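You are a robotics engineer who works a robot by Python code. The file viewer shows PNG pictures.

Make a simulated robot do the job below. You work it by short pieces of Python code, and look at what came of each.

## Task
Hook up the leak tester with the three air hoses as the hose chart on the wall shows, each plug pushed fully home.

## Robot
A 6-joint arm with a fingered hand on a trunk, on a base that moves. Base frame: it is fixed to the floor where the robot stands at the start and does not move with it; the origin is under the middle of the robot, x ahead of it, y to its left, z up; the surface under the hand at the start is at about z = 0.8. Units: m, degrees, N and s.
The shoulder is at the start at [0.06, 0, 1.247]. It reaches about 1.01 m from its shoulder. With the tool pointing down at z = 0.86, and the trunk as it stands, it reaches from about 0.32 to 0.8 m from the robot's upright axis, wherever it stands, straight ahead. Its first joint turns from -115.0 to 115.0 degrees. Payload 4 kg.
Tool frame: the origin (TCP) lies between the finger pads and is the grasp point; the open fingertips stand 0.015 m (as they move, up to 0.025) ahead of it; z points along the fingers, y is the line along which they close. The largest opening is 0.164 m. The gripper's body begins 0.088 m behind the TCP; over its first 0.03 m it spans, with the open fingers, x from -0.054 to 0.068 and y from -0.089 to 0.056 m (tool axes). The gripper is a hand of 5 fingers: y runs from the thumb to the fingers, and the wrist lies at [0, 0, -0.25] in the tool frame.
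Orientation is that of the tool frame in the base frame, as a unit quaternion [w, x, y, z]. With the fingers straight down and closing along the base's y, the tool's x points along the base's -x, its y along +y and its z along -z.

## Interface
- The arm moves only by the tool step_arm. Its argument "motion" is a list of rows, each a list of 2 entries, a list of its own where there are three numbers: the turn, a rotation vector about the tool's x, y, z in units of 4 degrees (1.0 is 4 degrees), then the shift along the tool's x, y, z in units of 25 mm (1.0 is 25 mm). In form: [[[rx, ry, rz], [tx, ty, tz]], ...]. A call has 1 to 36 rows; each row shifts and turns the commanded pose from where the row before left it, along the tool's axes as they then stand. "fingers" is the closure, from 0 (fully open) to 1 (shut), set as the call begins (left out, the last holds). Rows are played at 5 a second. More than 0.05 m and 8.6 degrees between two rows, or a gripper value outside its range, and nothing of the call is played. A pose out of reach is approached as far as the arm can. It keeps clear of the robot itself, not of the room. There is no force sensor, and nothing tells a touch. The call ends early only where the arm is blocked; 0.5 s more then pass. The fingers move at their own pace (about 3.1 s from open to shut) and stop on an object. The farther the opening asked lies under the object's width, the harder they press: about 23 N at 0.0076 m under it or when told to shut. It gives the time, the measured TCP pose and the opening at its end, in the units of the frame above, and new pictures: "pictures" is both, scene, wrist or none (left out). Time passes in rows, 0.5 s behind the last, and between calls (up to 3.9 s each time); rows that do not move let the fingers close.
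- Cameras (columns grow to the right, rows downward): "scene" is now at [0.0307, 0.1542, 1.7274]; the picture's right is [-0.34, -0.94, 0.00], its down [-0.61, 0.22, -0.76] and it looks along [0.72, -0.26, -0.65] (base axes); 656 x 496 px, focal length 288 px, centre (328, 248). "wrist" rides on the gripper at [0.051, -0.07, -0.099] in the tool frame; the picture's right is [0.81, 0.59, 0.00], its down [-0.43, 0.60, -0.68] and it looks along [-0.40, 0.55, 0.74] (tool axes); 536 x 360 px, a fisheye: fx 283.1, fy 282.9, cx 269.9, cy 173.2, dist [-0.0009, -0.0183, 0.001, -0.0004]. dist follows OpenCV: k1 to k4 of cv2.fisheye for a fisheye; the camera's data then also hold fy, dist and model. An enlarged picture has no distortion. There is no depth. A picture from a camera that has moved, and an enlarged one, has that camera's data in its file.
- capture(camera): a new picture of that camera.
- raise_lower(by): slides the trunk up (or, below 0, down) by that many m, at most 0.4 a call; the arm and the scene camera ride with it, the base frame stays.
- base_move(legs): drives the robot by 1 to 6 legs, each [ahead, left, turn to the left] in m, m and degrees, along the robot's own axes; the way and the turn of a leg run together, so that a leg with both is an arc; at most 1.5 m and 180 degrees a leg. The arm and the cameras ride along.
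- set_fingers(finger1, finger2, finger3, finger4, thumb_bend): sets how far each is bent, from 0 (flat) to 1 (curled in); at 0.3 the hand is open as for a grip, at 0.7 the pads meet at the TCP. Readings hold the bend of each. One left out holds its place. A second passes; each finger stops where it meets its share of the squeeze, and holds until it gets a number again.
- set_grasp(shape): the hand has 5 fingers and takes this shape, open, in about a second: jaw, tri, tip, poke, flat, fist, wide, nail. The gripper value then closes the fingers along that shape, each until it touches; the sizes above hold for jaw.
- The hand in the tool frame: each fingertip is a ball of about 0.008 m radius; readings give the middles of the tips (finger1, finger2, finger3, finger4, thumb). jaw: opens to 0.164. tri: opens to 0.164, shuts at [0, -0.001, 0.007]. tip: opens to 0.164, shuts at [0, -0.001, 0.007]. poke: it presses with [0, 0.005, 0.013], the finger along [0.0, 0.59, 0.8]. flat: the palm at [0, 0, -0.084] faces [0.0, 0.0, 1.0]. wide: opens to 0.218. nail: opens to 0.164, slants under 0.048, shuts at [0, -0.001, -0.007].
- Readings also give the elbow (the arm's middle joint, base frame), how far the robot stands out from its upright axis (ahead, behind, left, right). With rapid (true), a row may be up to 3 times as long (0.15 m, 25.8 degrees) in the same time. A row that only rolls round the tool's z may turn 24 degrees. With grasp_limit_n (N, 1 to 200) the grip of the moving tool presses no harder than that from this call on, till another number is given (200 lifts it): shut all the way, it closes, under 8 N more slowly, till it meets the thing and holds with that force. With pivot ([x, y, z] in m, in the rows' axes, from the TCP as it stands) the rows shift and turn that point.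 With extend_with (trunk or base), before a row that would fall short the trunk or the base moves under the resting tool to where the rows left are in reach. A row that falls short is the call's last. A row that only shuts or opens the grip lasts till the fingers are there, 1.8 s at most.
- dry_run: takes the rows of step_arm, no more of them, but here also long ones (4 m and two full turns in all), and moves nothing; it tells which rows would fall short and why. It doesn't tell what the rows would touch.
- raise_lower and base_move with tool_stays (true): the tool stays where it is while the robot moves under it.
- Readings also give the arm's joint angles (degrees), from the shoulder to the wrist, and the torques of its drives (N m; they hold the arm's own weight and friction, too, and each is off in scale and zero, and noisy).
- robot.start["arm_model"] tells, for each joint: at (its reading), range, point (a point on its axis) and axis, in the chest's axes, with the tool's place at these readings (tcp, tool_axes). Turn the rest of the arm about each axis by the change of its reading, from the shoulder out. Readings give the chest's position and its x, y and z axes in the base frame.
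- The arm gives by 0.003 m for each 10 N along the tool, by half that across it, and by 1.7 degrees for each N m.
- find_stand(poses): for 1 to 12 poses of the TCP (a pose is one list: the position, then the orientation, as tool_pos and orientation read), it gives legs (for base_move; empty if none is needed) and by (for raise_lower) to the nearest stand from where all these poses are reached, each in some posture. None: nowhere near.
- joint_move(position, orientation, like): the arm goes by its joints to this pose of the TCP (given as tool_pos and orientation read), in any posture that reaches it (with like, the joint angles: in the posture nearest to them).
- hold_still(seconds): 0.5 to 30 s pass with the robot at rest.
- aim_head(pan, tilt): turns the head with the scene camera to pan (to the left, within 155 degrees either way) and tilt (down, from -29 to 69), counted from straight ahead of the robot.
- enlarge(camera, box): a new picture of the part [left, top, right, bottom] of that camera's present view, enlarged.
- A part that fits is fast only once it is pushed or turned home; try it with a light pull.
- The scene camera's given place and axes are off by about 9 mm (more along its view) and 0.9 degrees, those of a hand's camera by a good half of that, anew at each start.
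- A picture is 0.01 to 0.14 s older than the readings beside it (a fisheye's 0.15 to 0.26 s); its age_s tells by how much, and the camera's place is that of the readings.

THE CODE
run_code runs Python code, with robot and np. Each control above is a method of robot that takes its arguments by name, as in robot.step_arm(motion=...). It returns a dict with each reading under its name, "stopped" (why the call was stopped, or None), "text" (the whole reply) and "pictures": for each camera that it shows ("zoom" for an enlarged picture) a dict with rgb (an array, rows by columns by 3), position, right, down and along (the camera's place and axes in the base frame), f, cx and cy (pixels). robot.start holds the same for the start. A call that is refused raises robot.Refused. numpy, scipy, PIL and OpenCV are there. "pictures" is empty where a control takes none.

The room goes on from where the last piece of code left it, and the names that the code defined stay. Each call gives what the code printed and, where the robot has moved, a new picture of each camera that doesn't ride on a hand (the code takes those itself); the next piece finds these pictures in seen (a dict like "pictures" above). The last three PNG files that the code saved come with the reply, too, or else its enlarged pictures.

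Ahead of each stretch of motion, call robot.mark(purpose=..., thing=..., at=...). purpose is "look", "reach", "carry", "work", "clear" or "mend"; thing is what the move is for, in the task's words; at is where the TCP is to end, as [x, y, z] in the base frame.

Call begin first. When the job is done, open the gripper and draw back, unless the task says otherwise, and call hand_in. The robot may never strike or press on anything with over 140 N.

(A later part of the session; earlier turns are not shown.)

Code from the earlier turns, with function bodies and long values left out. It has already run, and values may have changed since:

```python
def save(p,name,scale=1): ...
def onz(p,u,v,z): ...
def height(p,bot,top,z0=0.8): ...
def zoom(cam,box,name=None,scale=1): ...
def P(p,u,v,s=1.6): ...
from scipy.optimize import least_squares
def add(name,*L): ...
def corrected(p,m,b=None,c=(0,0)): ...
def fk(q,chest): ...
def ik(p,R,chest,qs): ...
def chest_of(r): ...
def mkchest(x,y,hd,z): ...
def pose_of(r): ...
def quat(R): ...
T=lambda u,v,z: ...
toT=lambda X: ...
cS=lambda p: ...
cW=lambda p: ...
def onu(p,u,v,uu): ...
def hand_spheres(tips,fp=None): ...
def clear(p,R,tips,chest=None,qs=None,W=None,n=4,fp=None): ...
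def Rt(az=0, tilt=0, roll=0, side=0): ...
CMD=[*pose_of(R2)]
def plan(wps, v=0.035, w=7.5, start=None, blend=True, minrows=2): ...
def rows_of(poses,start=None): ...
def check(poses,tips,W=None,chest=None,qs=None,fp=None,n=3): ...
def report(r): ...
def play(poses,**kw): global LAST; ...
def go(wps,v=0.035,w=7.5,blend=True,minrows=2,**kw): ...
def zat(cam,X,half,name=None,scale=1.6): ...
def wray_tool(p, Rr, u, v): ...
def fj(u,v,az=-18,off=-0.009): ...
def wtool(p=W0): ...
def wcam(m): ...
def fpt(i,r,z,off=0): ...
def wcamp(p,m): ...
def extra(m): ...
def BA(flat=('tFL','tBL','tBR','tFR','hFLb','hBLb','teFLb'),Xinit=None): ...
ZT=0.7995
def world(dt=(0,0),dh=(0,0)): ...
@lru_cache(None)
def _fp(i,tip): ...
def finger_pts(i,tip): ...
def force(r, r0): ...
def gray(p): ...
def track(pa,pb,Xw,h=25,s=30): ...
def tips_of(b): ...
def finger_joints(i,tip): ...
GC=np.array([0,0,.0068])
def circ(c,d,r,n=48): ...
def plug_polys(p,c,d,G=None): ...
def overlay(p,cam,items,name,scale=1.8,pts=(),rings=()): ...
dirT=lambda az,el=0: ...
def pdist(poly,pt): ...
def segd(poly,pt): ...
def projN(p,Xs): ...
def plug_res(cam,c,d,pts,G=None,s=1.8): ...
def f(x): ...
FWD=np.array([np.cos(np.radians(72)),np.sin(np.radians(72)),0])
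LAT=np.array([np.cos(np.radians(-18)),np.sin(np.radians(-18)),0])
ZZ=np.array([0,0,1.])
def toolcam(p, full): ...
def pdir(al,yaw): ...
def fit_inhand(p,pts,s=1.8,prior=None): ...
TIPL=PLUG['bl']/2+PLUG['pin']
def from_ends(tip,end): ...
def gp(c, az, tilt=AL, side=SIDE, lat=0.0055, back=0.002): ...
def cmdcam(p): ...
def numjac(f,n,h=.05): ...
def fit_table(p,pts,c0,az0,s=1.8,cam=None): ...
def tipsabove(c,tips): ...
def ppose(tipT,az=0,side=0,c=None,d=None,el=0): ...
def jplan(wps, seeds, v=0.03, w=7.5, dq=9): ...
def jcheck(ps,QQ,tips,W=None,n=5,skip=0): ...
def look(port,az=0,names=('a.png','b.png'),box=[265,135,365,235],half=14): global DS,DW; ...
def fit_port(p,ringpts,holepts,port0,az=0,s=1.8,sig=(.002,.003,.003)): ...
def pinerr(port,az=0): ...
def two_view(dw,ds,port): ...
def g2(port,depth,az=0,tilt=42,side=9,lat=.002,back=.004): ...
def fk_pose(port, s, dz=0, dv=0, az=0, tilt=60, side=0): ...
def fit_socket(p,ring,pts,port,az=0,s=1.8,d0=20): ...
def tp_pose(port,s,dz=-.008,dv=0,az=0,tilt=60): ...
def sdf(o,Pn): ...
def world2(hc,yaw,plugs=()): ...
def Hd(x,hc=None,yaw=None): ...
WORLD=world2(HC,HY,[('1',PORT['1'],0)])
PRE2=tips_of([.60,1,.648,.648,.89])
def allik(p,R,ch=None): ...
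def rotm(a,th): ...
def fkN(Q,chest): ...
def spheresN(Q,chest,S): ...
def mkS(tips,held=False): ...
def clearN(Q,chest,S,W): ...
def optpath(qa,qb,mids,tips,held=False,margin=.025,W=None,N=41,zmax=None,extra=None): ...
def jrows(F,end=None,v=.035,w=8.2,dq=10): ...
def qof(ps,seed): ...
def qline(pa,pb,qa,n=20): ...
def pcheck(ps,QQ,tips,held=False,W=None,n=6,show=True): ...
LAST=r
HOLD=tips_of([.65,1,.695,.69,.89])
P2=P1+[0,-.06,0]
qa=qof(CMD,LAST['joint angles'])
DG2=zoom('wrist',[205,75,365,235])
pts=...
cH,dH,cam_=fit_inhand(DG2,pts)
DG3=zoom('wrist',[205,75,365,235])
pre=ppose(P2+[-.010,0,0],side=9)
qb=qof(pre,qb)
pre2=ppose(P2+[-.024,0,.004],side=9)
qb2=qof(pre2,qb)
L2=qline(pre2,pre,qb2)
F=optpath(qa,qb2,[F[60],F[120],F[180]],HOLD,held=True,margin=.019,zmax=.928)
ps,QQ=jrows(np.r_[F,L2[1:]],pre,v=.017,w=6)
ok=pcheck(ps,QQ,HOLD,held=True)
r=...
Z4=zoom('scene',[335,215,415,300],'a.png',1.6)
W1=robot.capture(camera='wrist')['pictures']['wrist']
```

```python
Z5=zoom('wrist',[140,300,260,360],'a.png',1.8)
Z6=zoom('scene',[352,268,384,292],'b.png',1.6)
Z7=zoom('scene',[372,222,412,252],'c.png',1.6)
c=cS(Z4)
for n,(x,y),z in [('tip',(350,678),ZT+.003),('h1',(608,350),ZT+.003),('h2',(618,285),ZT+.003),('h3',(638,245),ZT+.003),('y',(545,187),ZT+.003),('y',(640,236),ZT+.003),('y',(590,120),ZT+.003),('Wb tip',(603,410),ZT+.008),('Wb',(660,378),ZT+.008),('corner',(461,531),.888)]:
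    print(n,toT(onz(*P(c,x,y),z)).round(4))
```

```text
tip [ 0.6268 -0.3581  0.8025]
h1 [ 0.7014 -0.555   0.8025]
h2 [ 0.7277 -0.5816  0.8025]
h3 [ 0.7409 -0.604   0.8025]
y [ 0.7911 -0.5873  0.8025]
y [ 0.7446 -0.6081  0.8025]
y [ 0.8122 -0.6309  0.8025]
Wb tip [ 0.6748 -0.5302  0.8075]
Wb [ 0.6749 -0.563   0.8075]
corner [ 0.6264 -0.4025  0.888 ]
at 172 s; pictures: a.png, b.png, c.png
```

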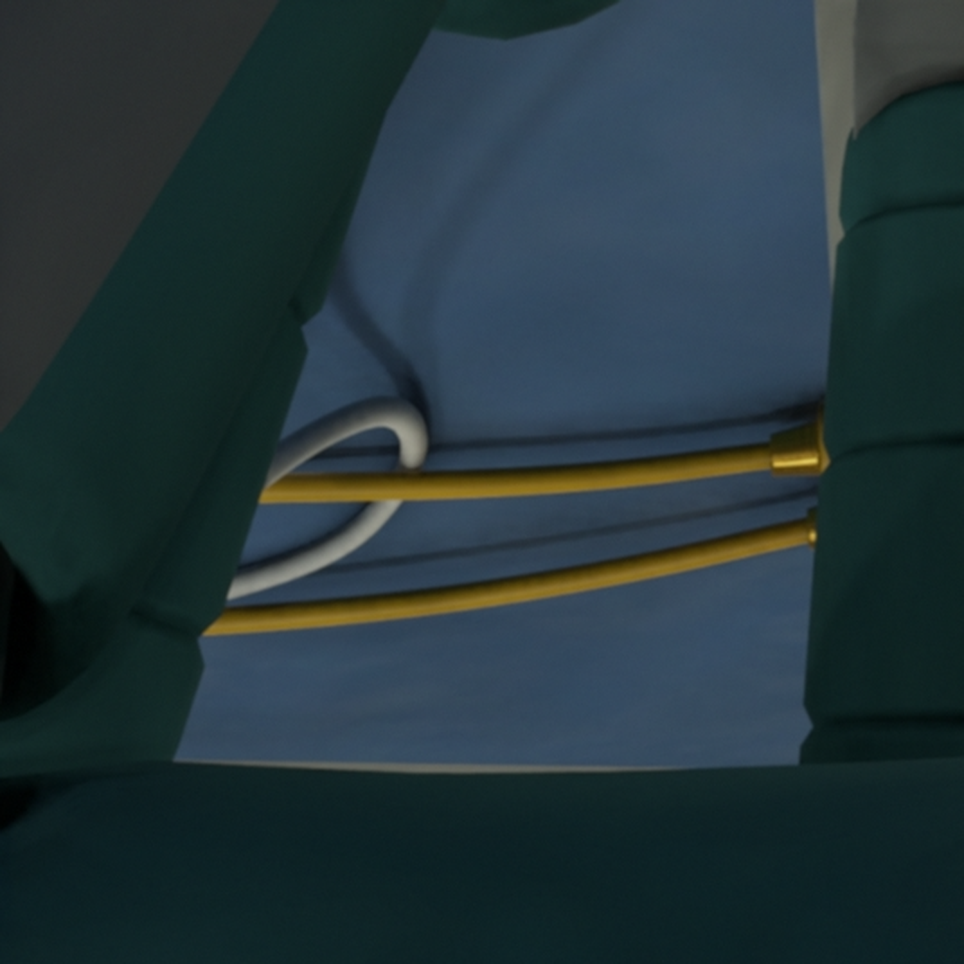

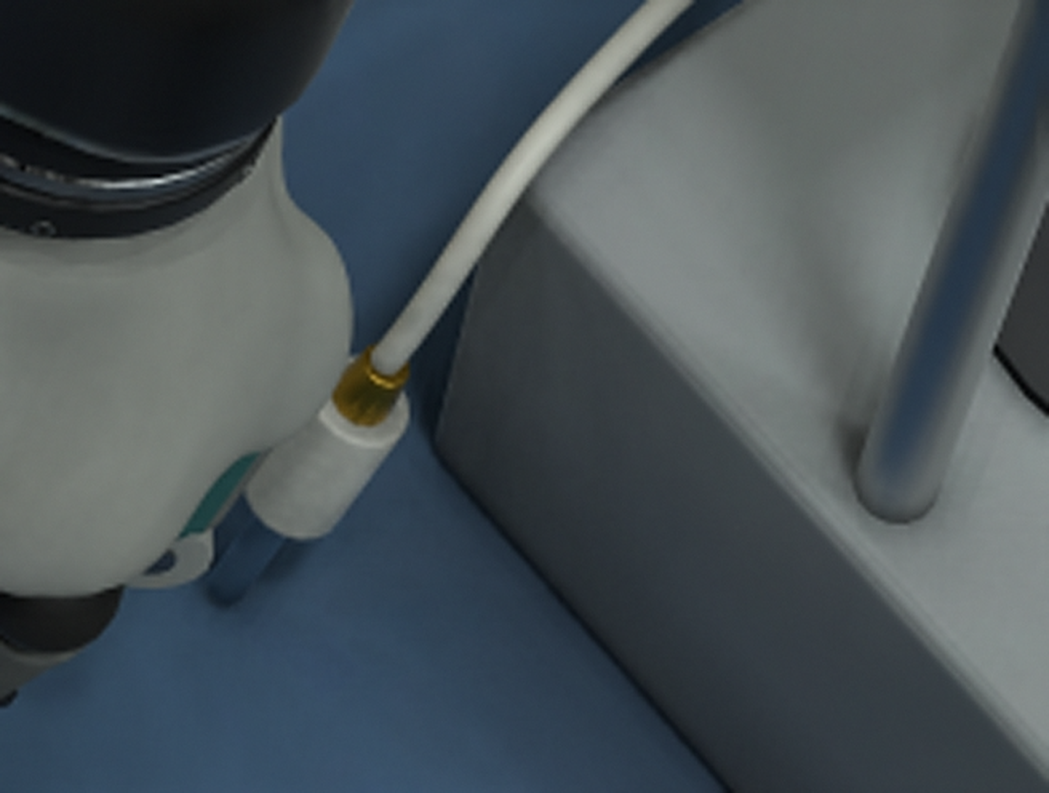

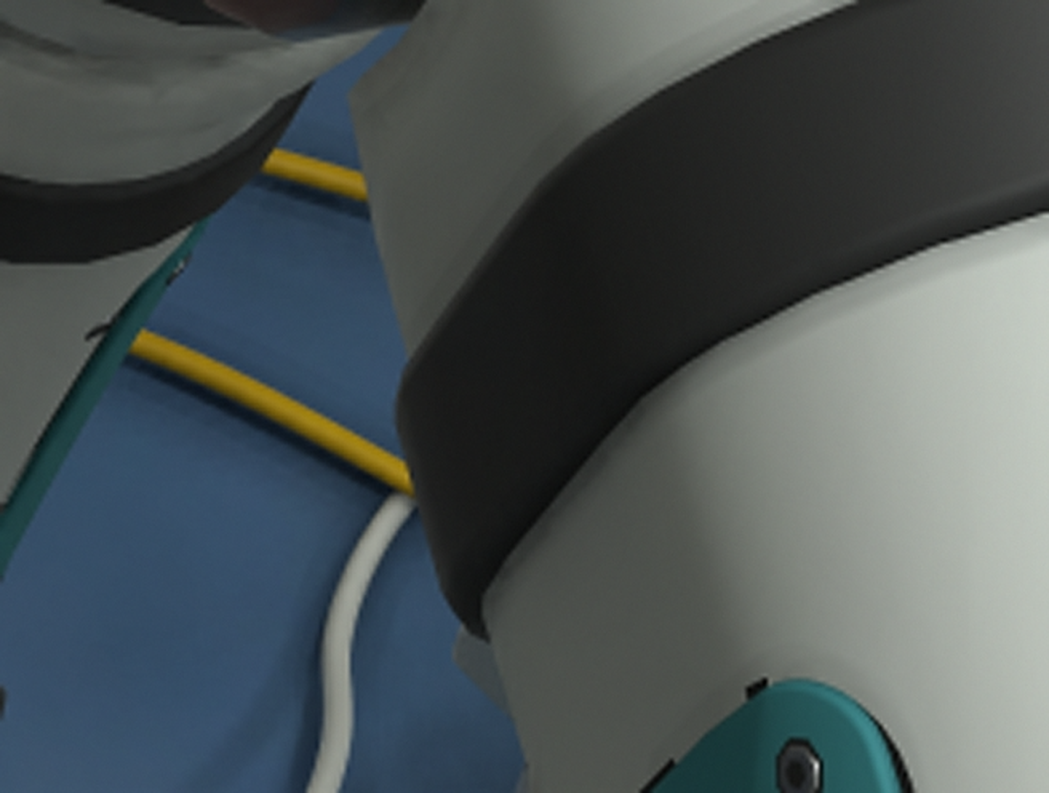

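```python
cs6=cS(Z6)
pts=dict(bar=[(408,405),(406,428),(385,462),(350,505),(325,533),(300,539),(265,525),(246,497),(258,463)],fer=[(370,348),(408,368),(402,392),(334,397),(350,368)],pin=[(208,585),(224,607),(248,593),(282,545),(240,520)])
def un(x):
    d=dirT(x[2],x[3]); tipc=T(x[0]/1000,x[1]/1000,ZT+.003); return tipc-d*(TIPL-.0029),d
sol=least_squares(lambda x:plug_res(cs6,*un(x),pts,s=1.6),[627,-358,107,-45],jac=numjac(lambda x:np.array(plug_res(cs6,*un(x),pts,s=1.6)),4),loss='soft_l1')
J=sol.jac; print(sol.x.round(1),np.sqrt(np.diag(np.linalg.inv(J.T@J))).round(1),np.abs(sol.fun).max())
cP,dP=un(sol.x); print(toT(cP),toT(cP-dP*.024))
overlay(Z6,cs6,[(cP,dP)],'a.png',scale=1.6)
```

```text
[ 626.9 -358.6   77.1  -72.3] [0.2 0.2 1.2 0.4] 6.24455189901204
[ 0.6242 -0.3706  0.8413] [ 0.6226 -0.3777  0.8641]
at 172 s; pictures: a.png
```

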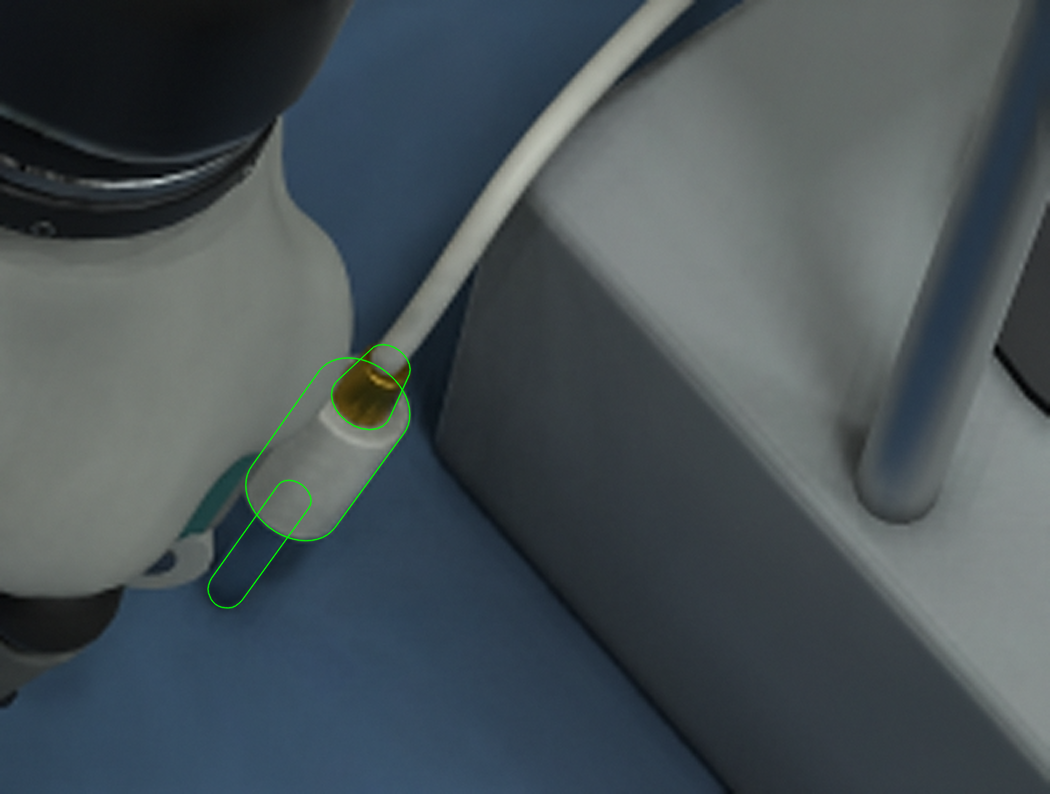

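```python
def gpose3(c,d,azh,al,lat=.006,h=0,back=0):
    # hand pose holding a plug (centre c, direction d) at in-hand pitch al; azh: compass direction in which the wrist lies
    n=dirT(azh); n=n-d*(n@d); n/=np.linalg.norm(n)      # 'up' of the plug, toward the wrist
    left=np.cross(n,d); a=np.radians(al)
    fwd=d*np.cos(a)+n*np.sin(a); z=d*np.sin(a)-n*np.cos(a)
    R=np.c_[fwd,left,z]@np.c_[FWD,LAT,ZZ].T
    U,_,V=np.linalg.svd(R); R=U@V
    return (c-d*back-R@(GC+LAT*lat+ZZ*h),R)
print(np.linalg.det(gpose3(cP,dP,100,10)[1]))
ch=chest_of(LAST)
for azh in(85,100,115,130,145):
    for al in(5,12,18):
        g=gpose3(cP,dP,azh,al)
        for q in allik(*g):
            if q[5]>0: print(azh,al,q,clear(*g,PRE2,ch,q,n=4)[2])
```

```text
1.0
85 5 [-41.  90.   0.  79. -78.  69.   9.] [('palm/plug1', 4), ('palm/tlow', 4), ('f3/tlow', 14), ('f4/tlow', 19)]
85 12 [-40.  85.   0.  85. -79.  62.   9.] [('palm/tlow', 8), ('f3/tlow', 15), ('palm/plug1', 17), ('f4/tlow', 20)]
85 18 [-38.  81.   0.  89. -80.  56.   9.] [('palm/tlow', 12), ('f3/tlow', 15), ('f4/head', 19), ('f4/tlow', 21)]
100 5 [-42.  88.   0.  91. -98.  69.  25.] [('f1/head', 21), ('palm/plug1', 23), ('f2/table', 24), ('f3/table', 24)]
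100 12 [ -40.   84.    0.   96. -101.   62.   25.] [('f1/head', 21), ('f4/head', 25), ('f3/table', 26), ('f3/tlow', 29)]
100 18 [ -38.   80.    0.  100. -104.   56.   26.] [('f1/head', 21), ('f4/head', 24), ('f3/table', 27), ('f3/tlow', 29)]
115 5 [ -39.   89.    0.   99. -119.   75.   37.] [('f1/head', 15), ('f2/table', 19), ('palm/table', 23), ('f3/table', 25)]
115 12 [ -37.   85.    0.  104. -124.   69.   38.] [('f1/head', 15), ('f3/table', 28), ('f1/table', 29), ('f2/table', 29)]
115 18 [ -35.   81.    0.  107. -128.   64.   39.] [('f1/head', 15), ('f3/table', 28), ('f4/head', 29), ('f1/table', 29)]
130 18 [ -28.   84.    0.  111. -150.   76.   43.] [('f1/head', 10), ('f1/table', 28), ('cam/head', 28), ('f3/table', 29)]
at 172 s; pictures: none, as the robot has not moved
```

```python
WORLD['redhose']=('cap',np.array([.665,-.223,.838]),np.array([.60,-.228,.815]),.004)
Wm=dict(WORLD); Wm['Wa']=('cap',toT(cP+dP*.04),toT(cP-dP*.05),.008); Wm['Wah']=('cap',toT(cP-dP*.05),np.array([.635,-.43,.91]),.004)
g=gpose3(cP,dP,102,12,lat=.0065); hv=(g[0]-g[1][:,2]*.038,g[1])
qa=qof(CMD,LAST['joint angles']); qb=qof(hv,[-40,84,0,96,-101,62,25]); print(qb.round(0))
F=optpath(qa,qb,[qa+(qb-qa)*s for s in(.25,.5,.75)],PRE2,margin=.022,W=Wm)
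ps,QQ=jrows(F,hv,v=.03,w=8); ok=pcheck(ps,QQ,PRE2,W=Wm); print(QQ[::3].round(0))
```

```text
[ -45.   81.    0.  101. -100.   63.   28.]
21 rows [('f3/tlow', (21, 0)), ('f4/Wa', (22, 5)), ('f1/redhose', (25, 0)), ('fore/bar', (26, 4)), ('f4/Wah', (27, 4)), ('f1/plug1', (30, 0))]
qmin [ -45.   65.    0.   92. -100.   18.  -64.] qmax [-15.  81.   0. 101.  37.  63.  28.]
[[0.64, -0.288, 0.849], [0.62, -0.285, 0.852], [0.607, -0.285, 0.859], [0.608, -0.292, 0.864], [0.61, -0.301, 0.867], [0.615, -0.313, 0.868], [0.616, -0.331, 0.865]]
every row is in reach
[[-17.  65.   0. 100.  37.  18. -41.]
 [-15.  67.   0.  98.  32.  28. -57.]
 [-17.  67.   0.  94.  17.  35. -64.]
 [-24.  67.   0.  92.  -8.  38. -52.]
 [-32.  68.   0.  93. -36.  41. -31.]
 [-40.  71.   0.  96. -64.  46.  -7.]
 [-44.  78.   0. 100. -91.  58.  20.]]
at 172 s; pictures: scene
```

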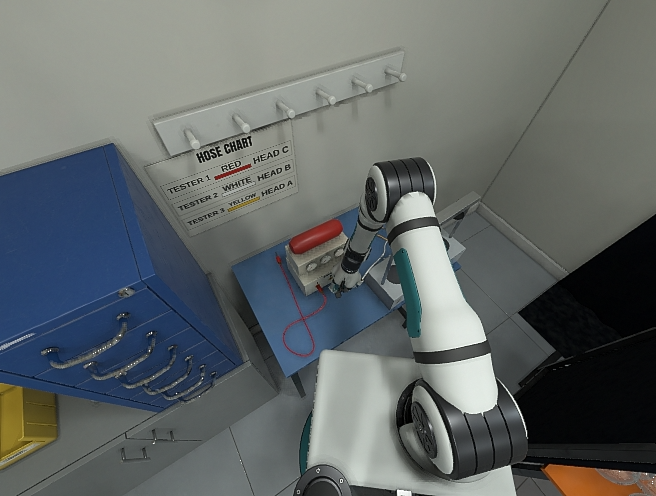

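```python
robot.mark(purpose='mend',thing='white hose plug that slipped',at=g[0].tolist())
r=robot.set_fingers(finger1=.60,finger3=.648,finger4=.648); LAST=r
r=play(ps)
W1=robot.capture(camera='wrist')['pictures']['wrist']; save(W1,'w.png',1.8)
DG=zoom('wrist',[185,35,385,235]); overlay(DG,cmdcam(DG),[(cP,dP)],'a.png')
Z1=zoom('scene',[330,205,450,305],'b.png',1.6)
```

```text
t 177.9 stop None T [ 0.6188 -0.3323  0.8635] err(mm,T) [-0.7 -1.1  0.6] rot [-0.   0.3  0.1] w 0.0296 q [-44.4, 80.6, 0.0, 100.9, -100.1, 62.6, 28.1] tau [1.5, -22.07, 2.01, -2.13, 0.1, 1.41, -0.24]
at 178 s; pictures: scene, w.png, a.png, b.png
```

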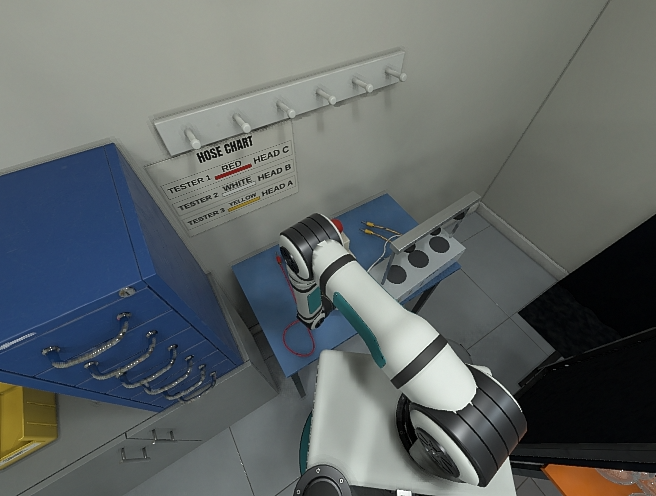

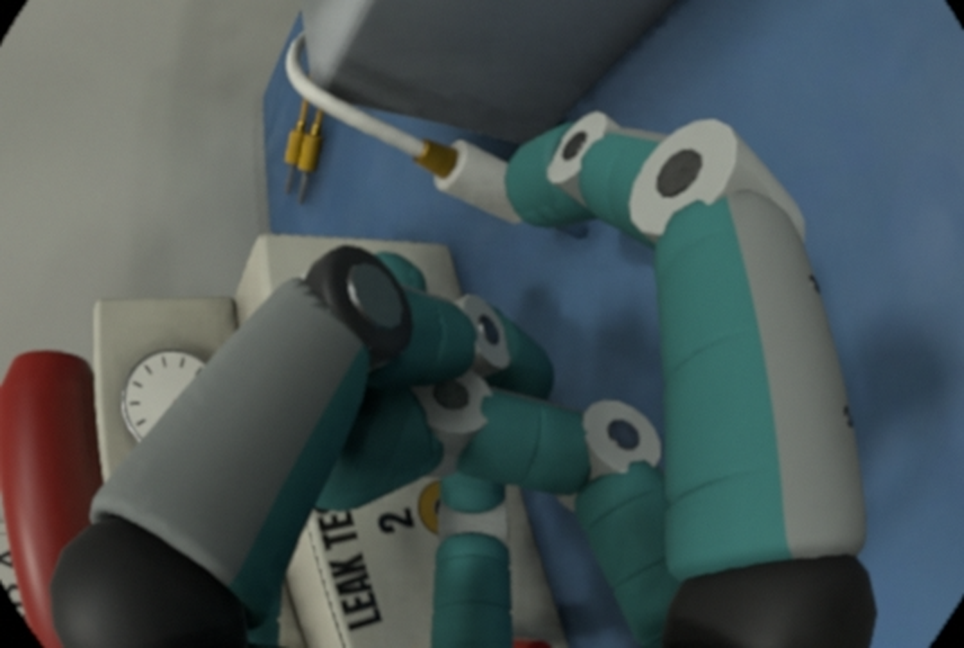

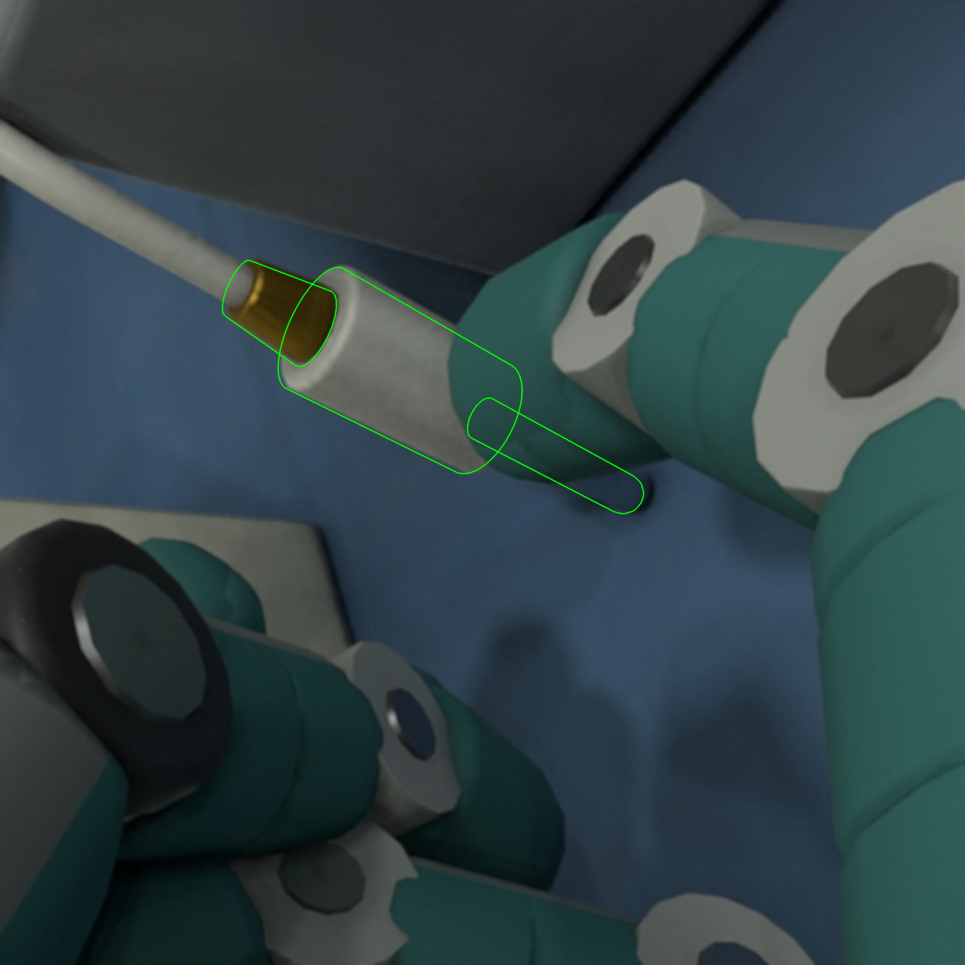

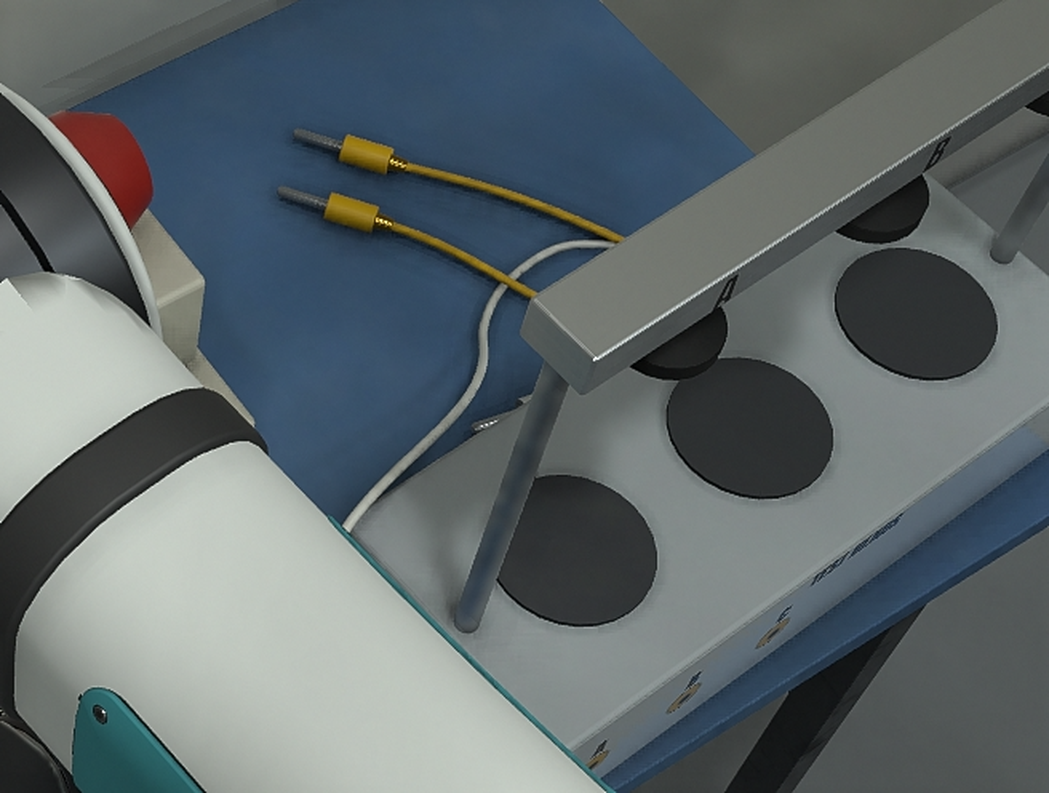

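```python
g=gpose3(cP,dP,102,12,lat=.0065,h=-.0005)
r=go([g],v=.012)
DG=zoom('wrist',[205,85,365,245]); overlay(DG,cmdcam(DG),[(cP,dP)],'a.png')
```

```text
t 179.4 stop None T [ 0.6286 -0.3643  0.845 ] err(mm,T) [-0.3 -0.4 -0.1] rot [-0.2  0.3  0.1] w 0.0308 q [-39.5, 83.3, 0.0, 97.2, -104.5, 62.5, 27.0] tau [1.81, -22.68, 1.95, -1.77, 0.09, 1.33, -0.24]
at 179 s; pictures: scene, a.png
```

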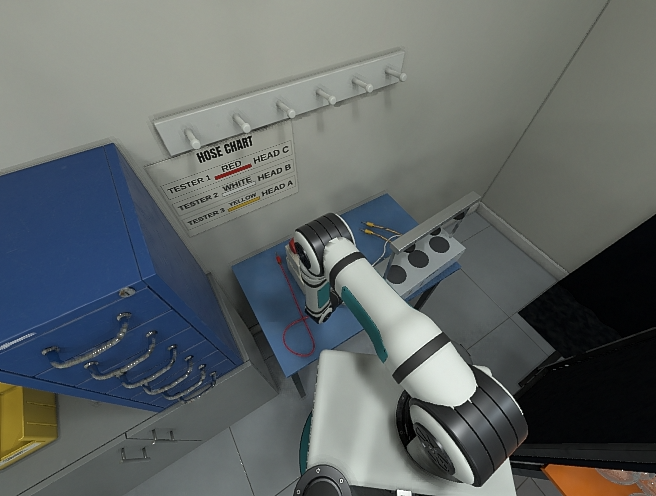

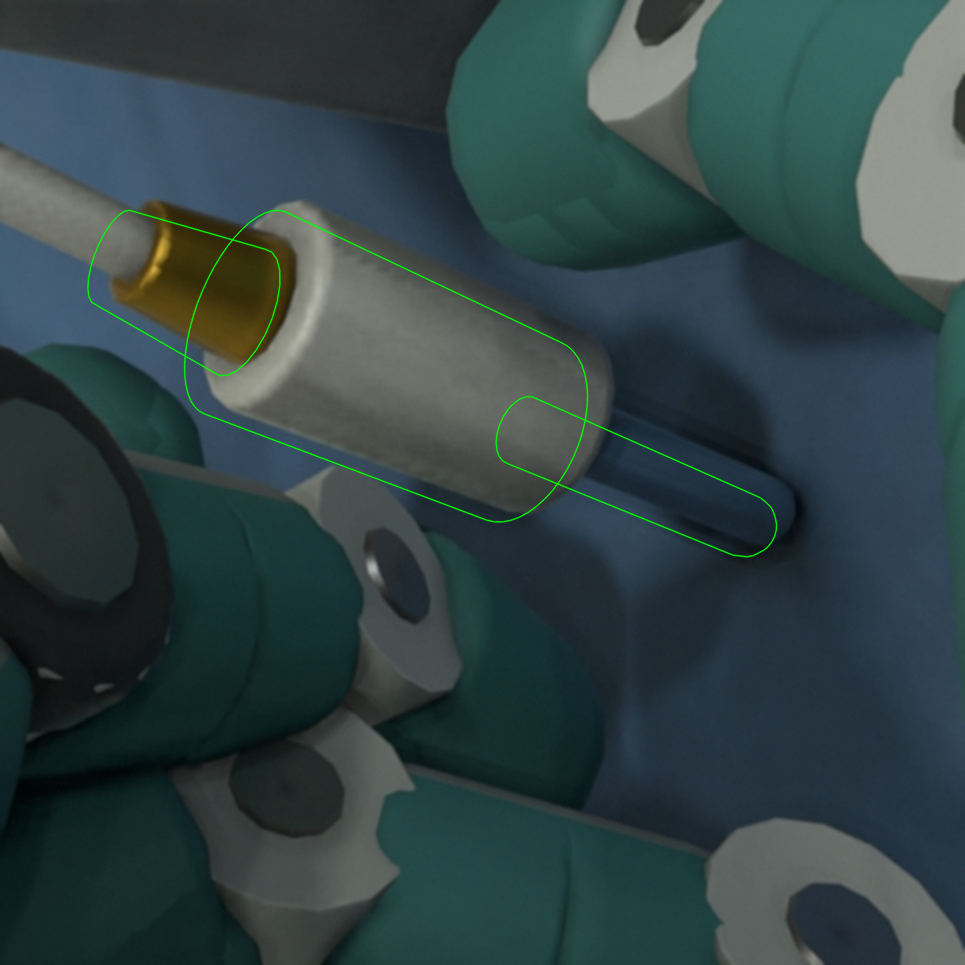

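```python
pts=dict(bar=[(298,201),(265,218),(315,205),(450,270),(590,338),(611,380),(600,447),(560,497),(525,513),(500,508),(370,460),(228,407),(207,375)],fer=[(160,201),(220,218),(275,233),(120,302),(180,335),(238,362)],pin=[(620,410),(700,442),(778,476),(795,510),(765,542),(680,510),(600,479)])
c_,d_,cam_=fit_inhand(DG,pts); overlay(DG,cam_,[(c_,d_)],'a.png')
print(toT(CMD[0]+CMD[1]@c_),toT(cP))
```

```text
fwd,left,out(mm),alpha,yaw [ 0.5  8.9 -1.5 13.8 -0.1] sd [0.2 0.3 0.4 0.4 0.3] maxres 2.5
[ 0.6216 -0.37    0.841 ] [ 0.6242 -0.3706  0.8413]
at 179 s; pictures: a.png
```

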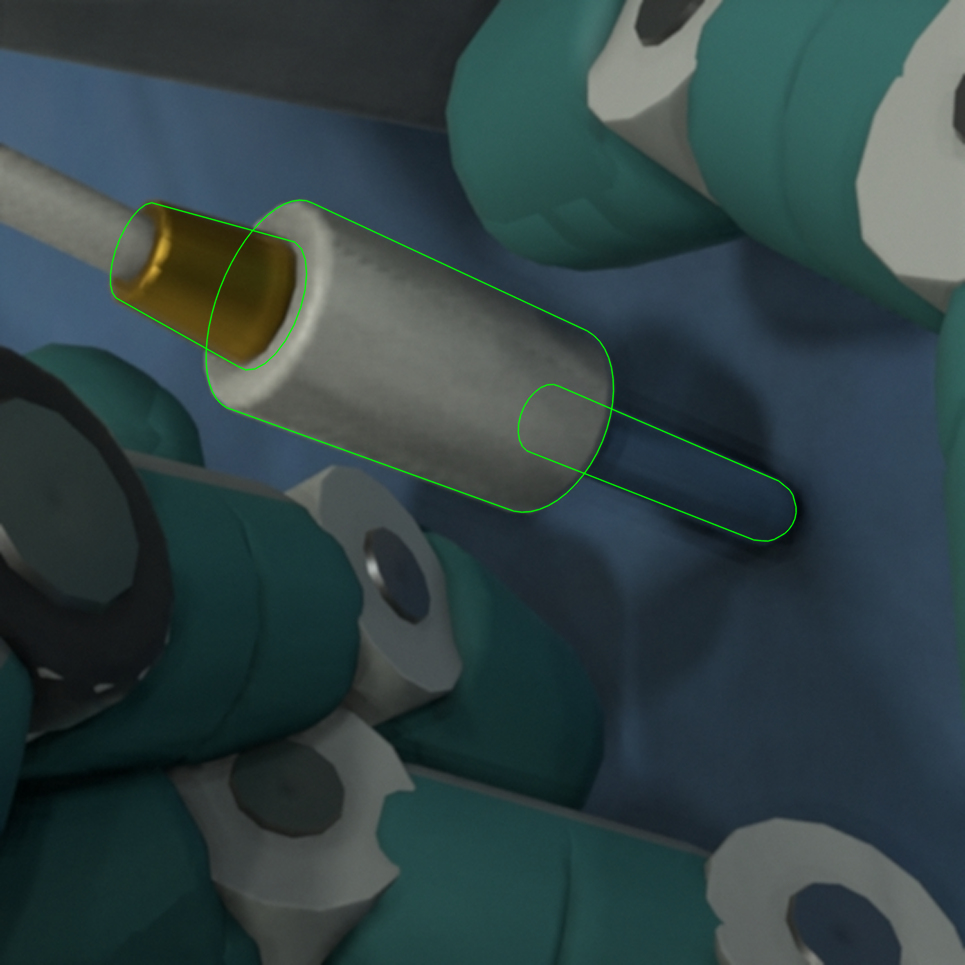

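```python
r=robot.set_fingers(finger1=.644,finger3=.70,finger4=.70); print(r['bend'],r['fingertips'])
r=robot.hold_still(seconds=1.0); LAST=r; print(r['bend'],r['fingertips'])
DG=zoom('wrist',[205,85,365,245]); overlay(DG,cam_,[(c_,d_)],'a.png')
```

```text
[0.64, 1.0, 0.68, 0.68, 0.86] [[0.0183, -0.0061, 0.0067], [-0.0138, -0.0166, -0.0526], [-0.0054, 0.0097, 0.0079], [-0.0102, -0.0045, 0.0081], [-0.0002, 0.0176, -0.0187]]
[0.63, 1.0, 0.7, 0.68, 0.87] [[0.0194, -0.007, 0.0071], [-0.0138, -0.0166, -0.0526], [-0.005, 0.0068, 0.0066], [-0.0104, -0.0055, 0.0067], [-0.0002, 0.0176, -0.0187]]
at 182 s; pictures: scene, a.png
```

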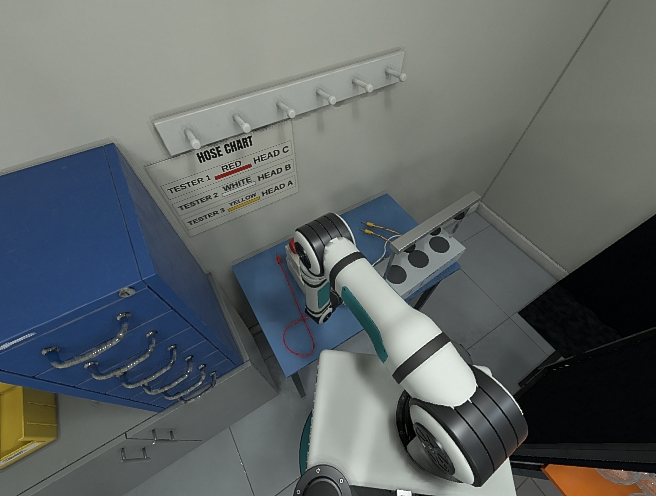

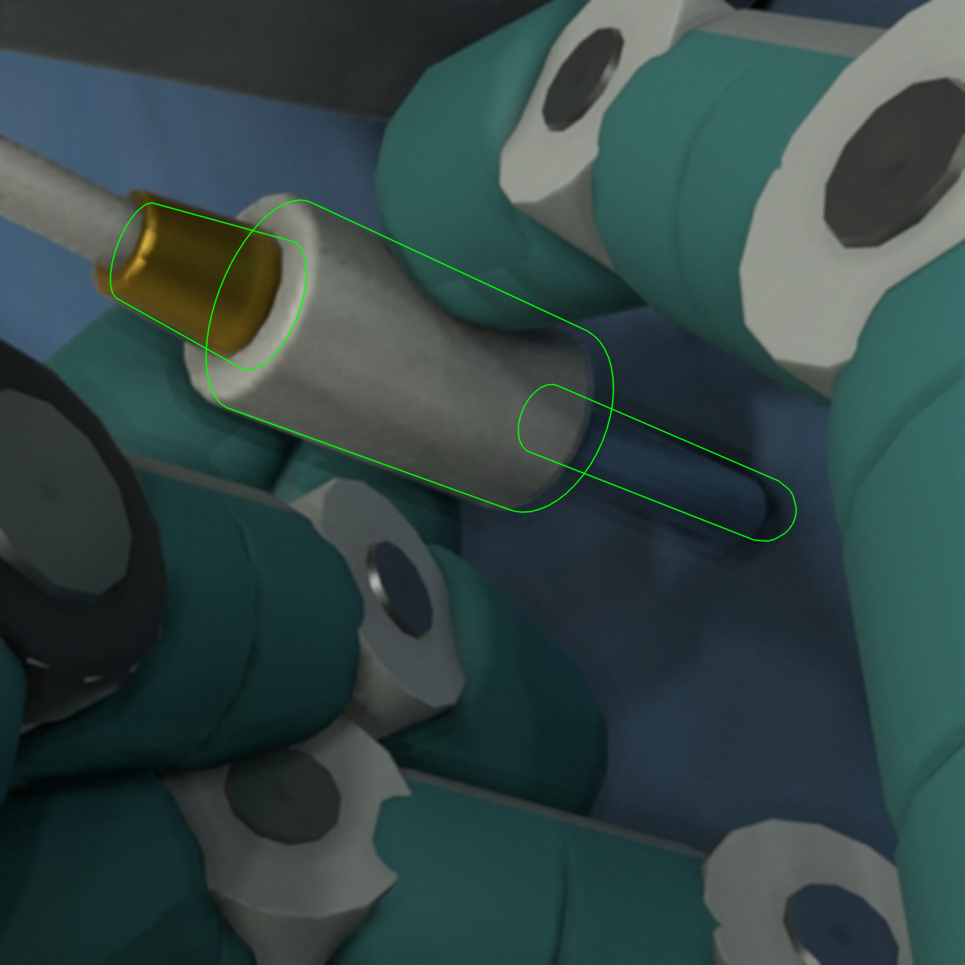

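```python
pts=dict(bar=[(283,193),(248,210),(300,197),(378,237),(590,368),(583,435),(545,487),(505,507),(480,503),(350,455),(205,397),(185,365)],fer=[(143,190),(200,208),(258,224),(101,293),(160,325),(220,354)],pin=[(600,403),(680,438),(752,472),(768,505),(738,535),(660,503),(580,470)])
cH,dH,cam_=fit_inhand(DG,pts); overlay(DG,cam_,[(cH,dH)],'a.png')
HOLD=tips_of([.64,1,.69,.69,.89])
P2=np.array([.696,-.2812,.8378])
pre=ppose(P2+[-.010,0,0],side=9); qb=qof(pre,[-17,65,0,103,60,14,-62])
pre2=ppose(P2+[-.024,0,.004],side=9); qb2=qof(pre2,qb); L2=qline(pre2,pre,qb2); print(qb.round(0))
qa=qof(CMD,LAST['joint angles']); up=(CMD[0]+T(0,.004,.015),CMD[1]); L1=qline(CMD,up,qa); qa1=L1[-1]
F=optpath(qa1,qb2,[qa1+(qb2-qa1)*s for s in(.25,.5,.75)],HOLD,held=True,margin=.02)
ps,QQ=jrows(np.r_[L1,F[1:],L2[1:]],pre,v=.015,w=6,dq=9); ok=pcheck(ps,QQ,HOLD,held=True); print(QQ[::3].round(0))
print([toT(R@dH).round(2).tolist() for p,R in ps[::3]])
```

```text
fwd,left,out(mm),alpha,yaw [-1.2  8.8 -1.8 15.4 -1.6] sd [0.3 0.3 0.5 0.4 0.3] maxres 2.7
[ -15.   66.    0.  106.  102.   15. -106.]
30 rows [('plug/table', (5, 0)), ('plug/tlow', (13, 29)), ('fore/bar', (20, 21)), ('f1/head', (22, 0)), ('fore/postL', (27, 23)), ('f1/redhose', (28, 29))]
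qmin [ -40.   63.    0.   97. -104.   15. -112.] qmax [-14.  83.   0. 109. 107.  62.  27.]
[[0.629, -0.363, 0.849], [0.628, -0.362, 0.87], [0.631, -0.352, 0.88], [0.629, -0.341, 0.88], [0.629, -0.333, 0.875], [0.63, -0.324, 0.87], [0.63, -0.315, 0.864], [0.628, -0.305, 0.858], [0.629, -0.295, 0.852], [0.629, -0.291, 0.846]]
every row is in reach
[[ -40.   83.    0.   97. -104.   62.   27.]
 [ -38.   76.    0.   99.  -92.   54.   17.]
 [ -35.   69.    0.   98.  -73.   42.    1.]
 [ -29.   65.    0.   98.  -51.   33.  -16.]
 [ -23.   63.    0.   98.  -26.   25.  -34.]
 [ -18.   63.    0.  100.    0.   20.  -52.]
 [ -15.   63.    0.  102.   27.   16.  -69.]
 [ -14.   63.    0.  105.   54.   15.  -84.]
 [ -14.   64.    0.  107.   80.   15.  -98.]
 [ -14.   65.    0.  109.  107.   15. -112.]]
[[0.11, 0.25, -0.96], [0.08, 0.35, -0.93], [0.13, 0.55, -0.82], [0.25, 0.71, -0.66], [0.44, 0.78, -0.46], [0.63, 0.73, -0.28], [0.79, 0.6, -0.16], [0.9, 0.42, -0.08], [0.97, 0.22, -0.03], [1.0, 0.0, -0.0]]
at 182 s; pictures: scene, a.png
```

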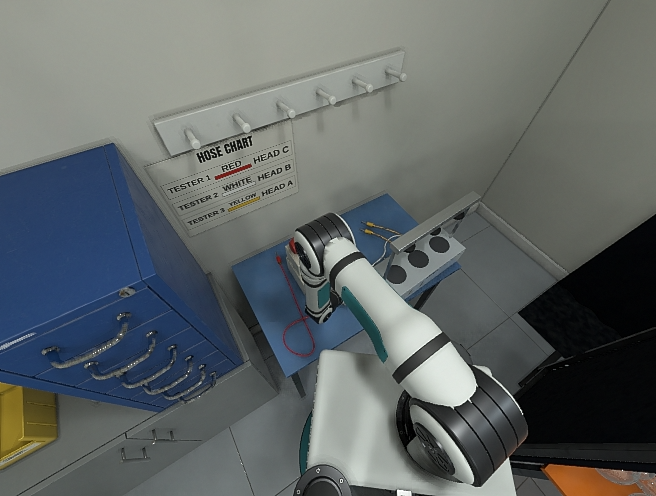

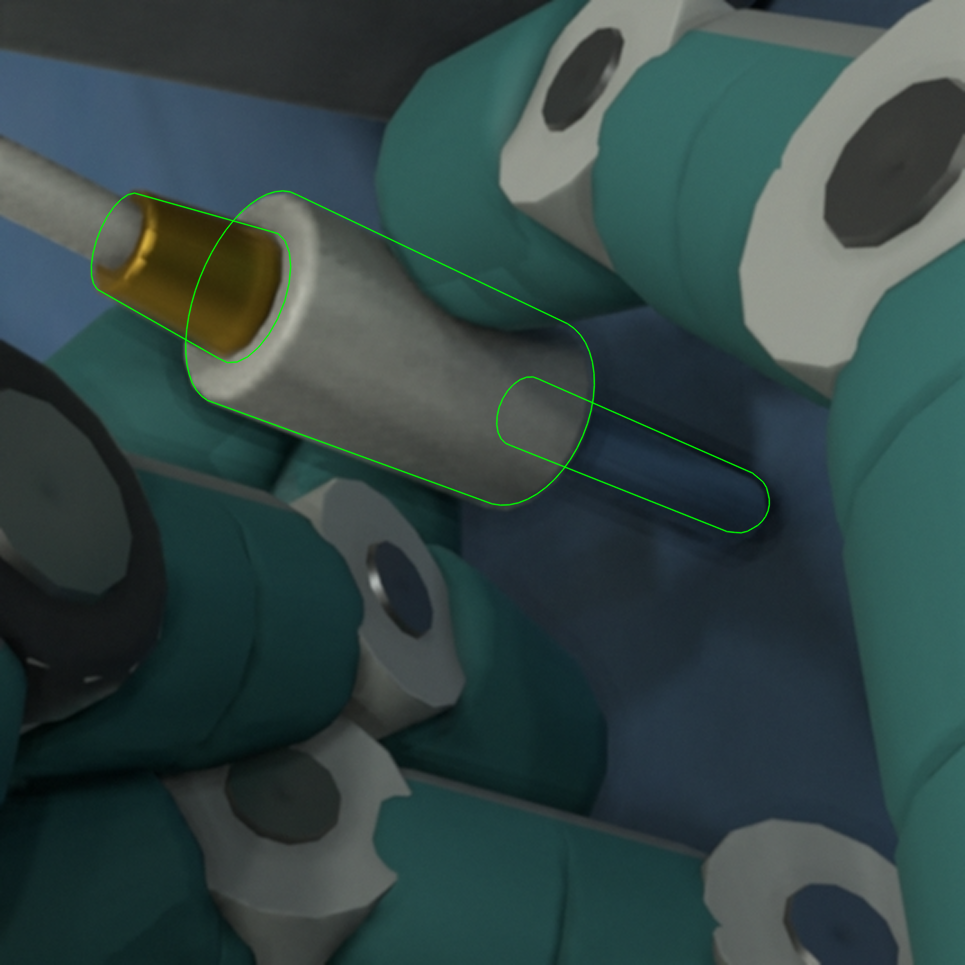

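```python
qb=qof(pre,[-15,66,0,106,-78,-15,74]); qb2=qof(pre2,qb); L2=qline(pre2,pre,qb2); print(qb.round(0))
up=(CMD[0]+T(0,.008,.012),CMD[1]); L1=qline(CMD,up,qa); qa1=L1[-1]
def keepleft(Q,pT,R):
    t=np.linspace(0,1,len(Q)); return np.maximum(np.minimum(-.356+t*.2,-.30)-pT[:,1],0)*100
F=optpath(qa1,qb2,[qa1+(qb2-qa1)*s for s in(.25,.5,.75)],HOLD,held=True,margin=.02,extra=keepleft)
ps,QQ=jrows(np.r_[L1,F[1:],L2[1:]],pre,v=.014,w=6,dq=9); ok=pcheck(ps,QQ,HOLD,held=True); print(QQ[::3].round(0))
print([toT(R@dH).round(2).tolist() for p,R in ps[::3]])
if ok:
    robot.mark(purpose='carry',thing='white hose plug to tester port 2',at=pre[0].tolist())
    r=play(ps); print(r['fingertips']); look(P2)
    DG=zoom('wrist',[205,85,365,245]); overlay(DG,cam_,[(cH,dH)],'c.png')
```

```text
[-15.  66.   0. 106. -78. -15.  74.]
48 rows [('plug/table', (4, 0)), ('plug/tlow', (13, 47)), ('cam/postL', (20, 22)), ('f1/head', (23, 0)), ('plug/redhose', (25, 37)), ('plug/plug1', (30, 40))]
qmin [ -41.   56.    0.   97. -104.  -18.  -99.] qmax [-14.  83.   0. 120. -49.  62.  74.]
[[0.629, -0.362, 0.848], [0.626, -0.352, 0.864], [0.624, -0.339, 0.873], [0.622, -0.319, 0.88], [0.619, -0.296, 0.885], [0.61, -0.273, 0.886], [0.59, -0.265, 0.884], [0.584, -0.269, 0.881], [0.585, -0.27, 0.878], [0.588, -0.271, 0.873], [0.593, -0.272, 0.868], [0.598, -0.274, 0.863], [0.605, -0.278, 0.859], [0.612, -0.282, 0.854], [0.62, -0.286, 0.85], [0.629, -0.291, 0.845]]
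every row is in reach
[[ -40.   83.    0.   97. -104.   62.   27.]
 [ -41.   79.    0.   99.  -97.   59.   12.]
 [ -41.   74.    0.  100.  -88.   52.  -12.]
 [ -40.   70.    0.  102.  -79.   45.  -36.]
 [ -39.   65.    0.  104.  -69.   37.  -61.]
 [ -35.   60.    0.  108.  -58.   24.  -85.]
 [ -27.   56.    0.  116.  -49.    6.  -99.]
 [ -20.   56.    0.  120.  -49.   -7.  -91.]
 [ -17.   58.    0.  120.  -53.  -13.  -73.]
 [ -15.   59.    0.  119.  -57.  -16.  -54.]
 [ -14.   60.    0.  118.  -61.  -18.  -33.]
 [ -14.   61.    0.  116.  -64.  -18.  -13.]
 [ -14.   62.    0.  114.  -66.  -18.    7.]
 [ -14.   63.    0.  113.  -69.  -17.   28.]
 [ -14.   64.    0.  111.  -71.  -16.   48.]
 [ -15.   65.    0.  109.  -73.  -15.   68.]]
[[0.11, 0.25, -0.96], [-0.09, 0.26, -0.96], [-0.39, 0.3, -0.87], [-0.63, 0.34, -0.7], [-0.8, 0.33, -0.5], [-0.89, 0.3, -0.35], [-0.85, 0.4, -0.34], [-0.68, 0.64, -0.36], [-0.46, 0.84, -0.29], [-0.2, 0.96, -0.18], [0.09, 0.99, -0.08], [0.37, 0.93, 0.0], [0.62, 0.78, 0.05], [0.83, 0.56, 0.06], [0.96, 0.29, 0.04], [1.0, -0.0, 0.0]]
t 189.2 stop None T [ 0.6032 -0.2788  0.8614] err(mm,T) [ 0.4 -2.4  1.2] rot [-0.4  0.1  0.4] w 0.0272 q [-13.9, 61.5, 0.0, 115.3, -65.3, -17.4, 0.0] tau [0.88, -21.99, 2.03, -2.29, 0.15, -0.18, -0.23]
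t 192.0 stop None T [ 0.6433 -0.2916  0.8426] err(mm,T) [ 0.8 -1.   1.1] rot [-0.2 -0.   0. ] w 0.0272 q [-15.2, 65.6, 0.0, 106.6, -77.0, -14.5, 73.1] tau [1.52, -23.14, 2.12, -3.31, 0.23, -0.29, -0.27]
[[0.0194, -0.007, 0.0071], [-0.0136, -0.017, -0.0511], [-0.0053, 0.007, 0.0058], [-0.0102, -0.0063, 0.0077], [0.0005, 0.0189, -0.0209]]
at 192 s; pictures: scene, a.png, b.png, c.png
```

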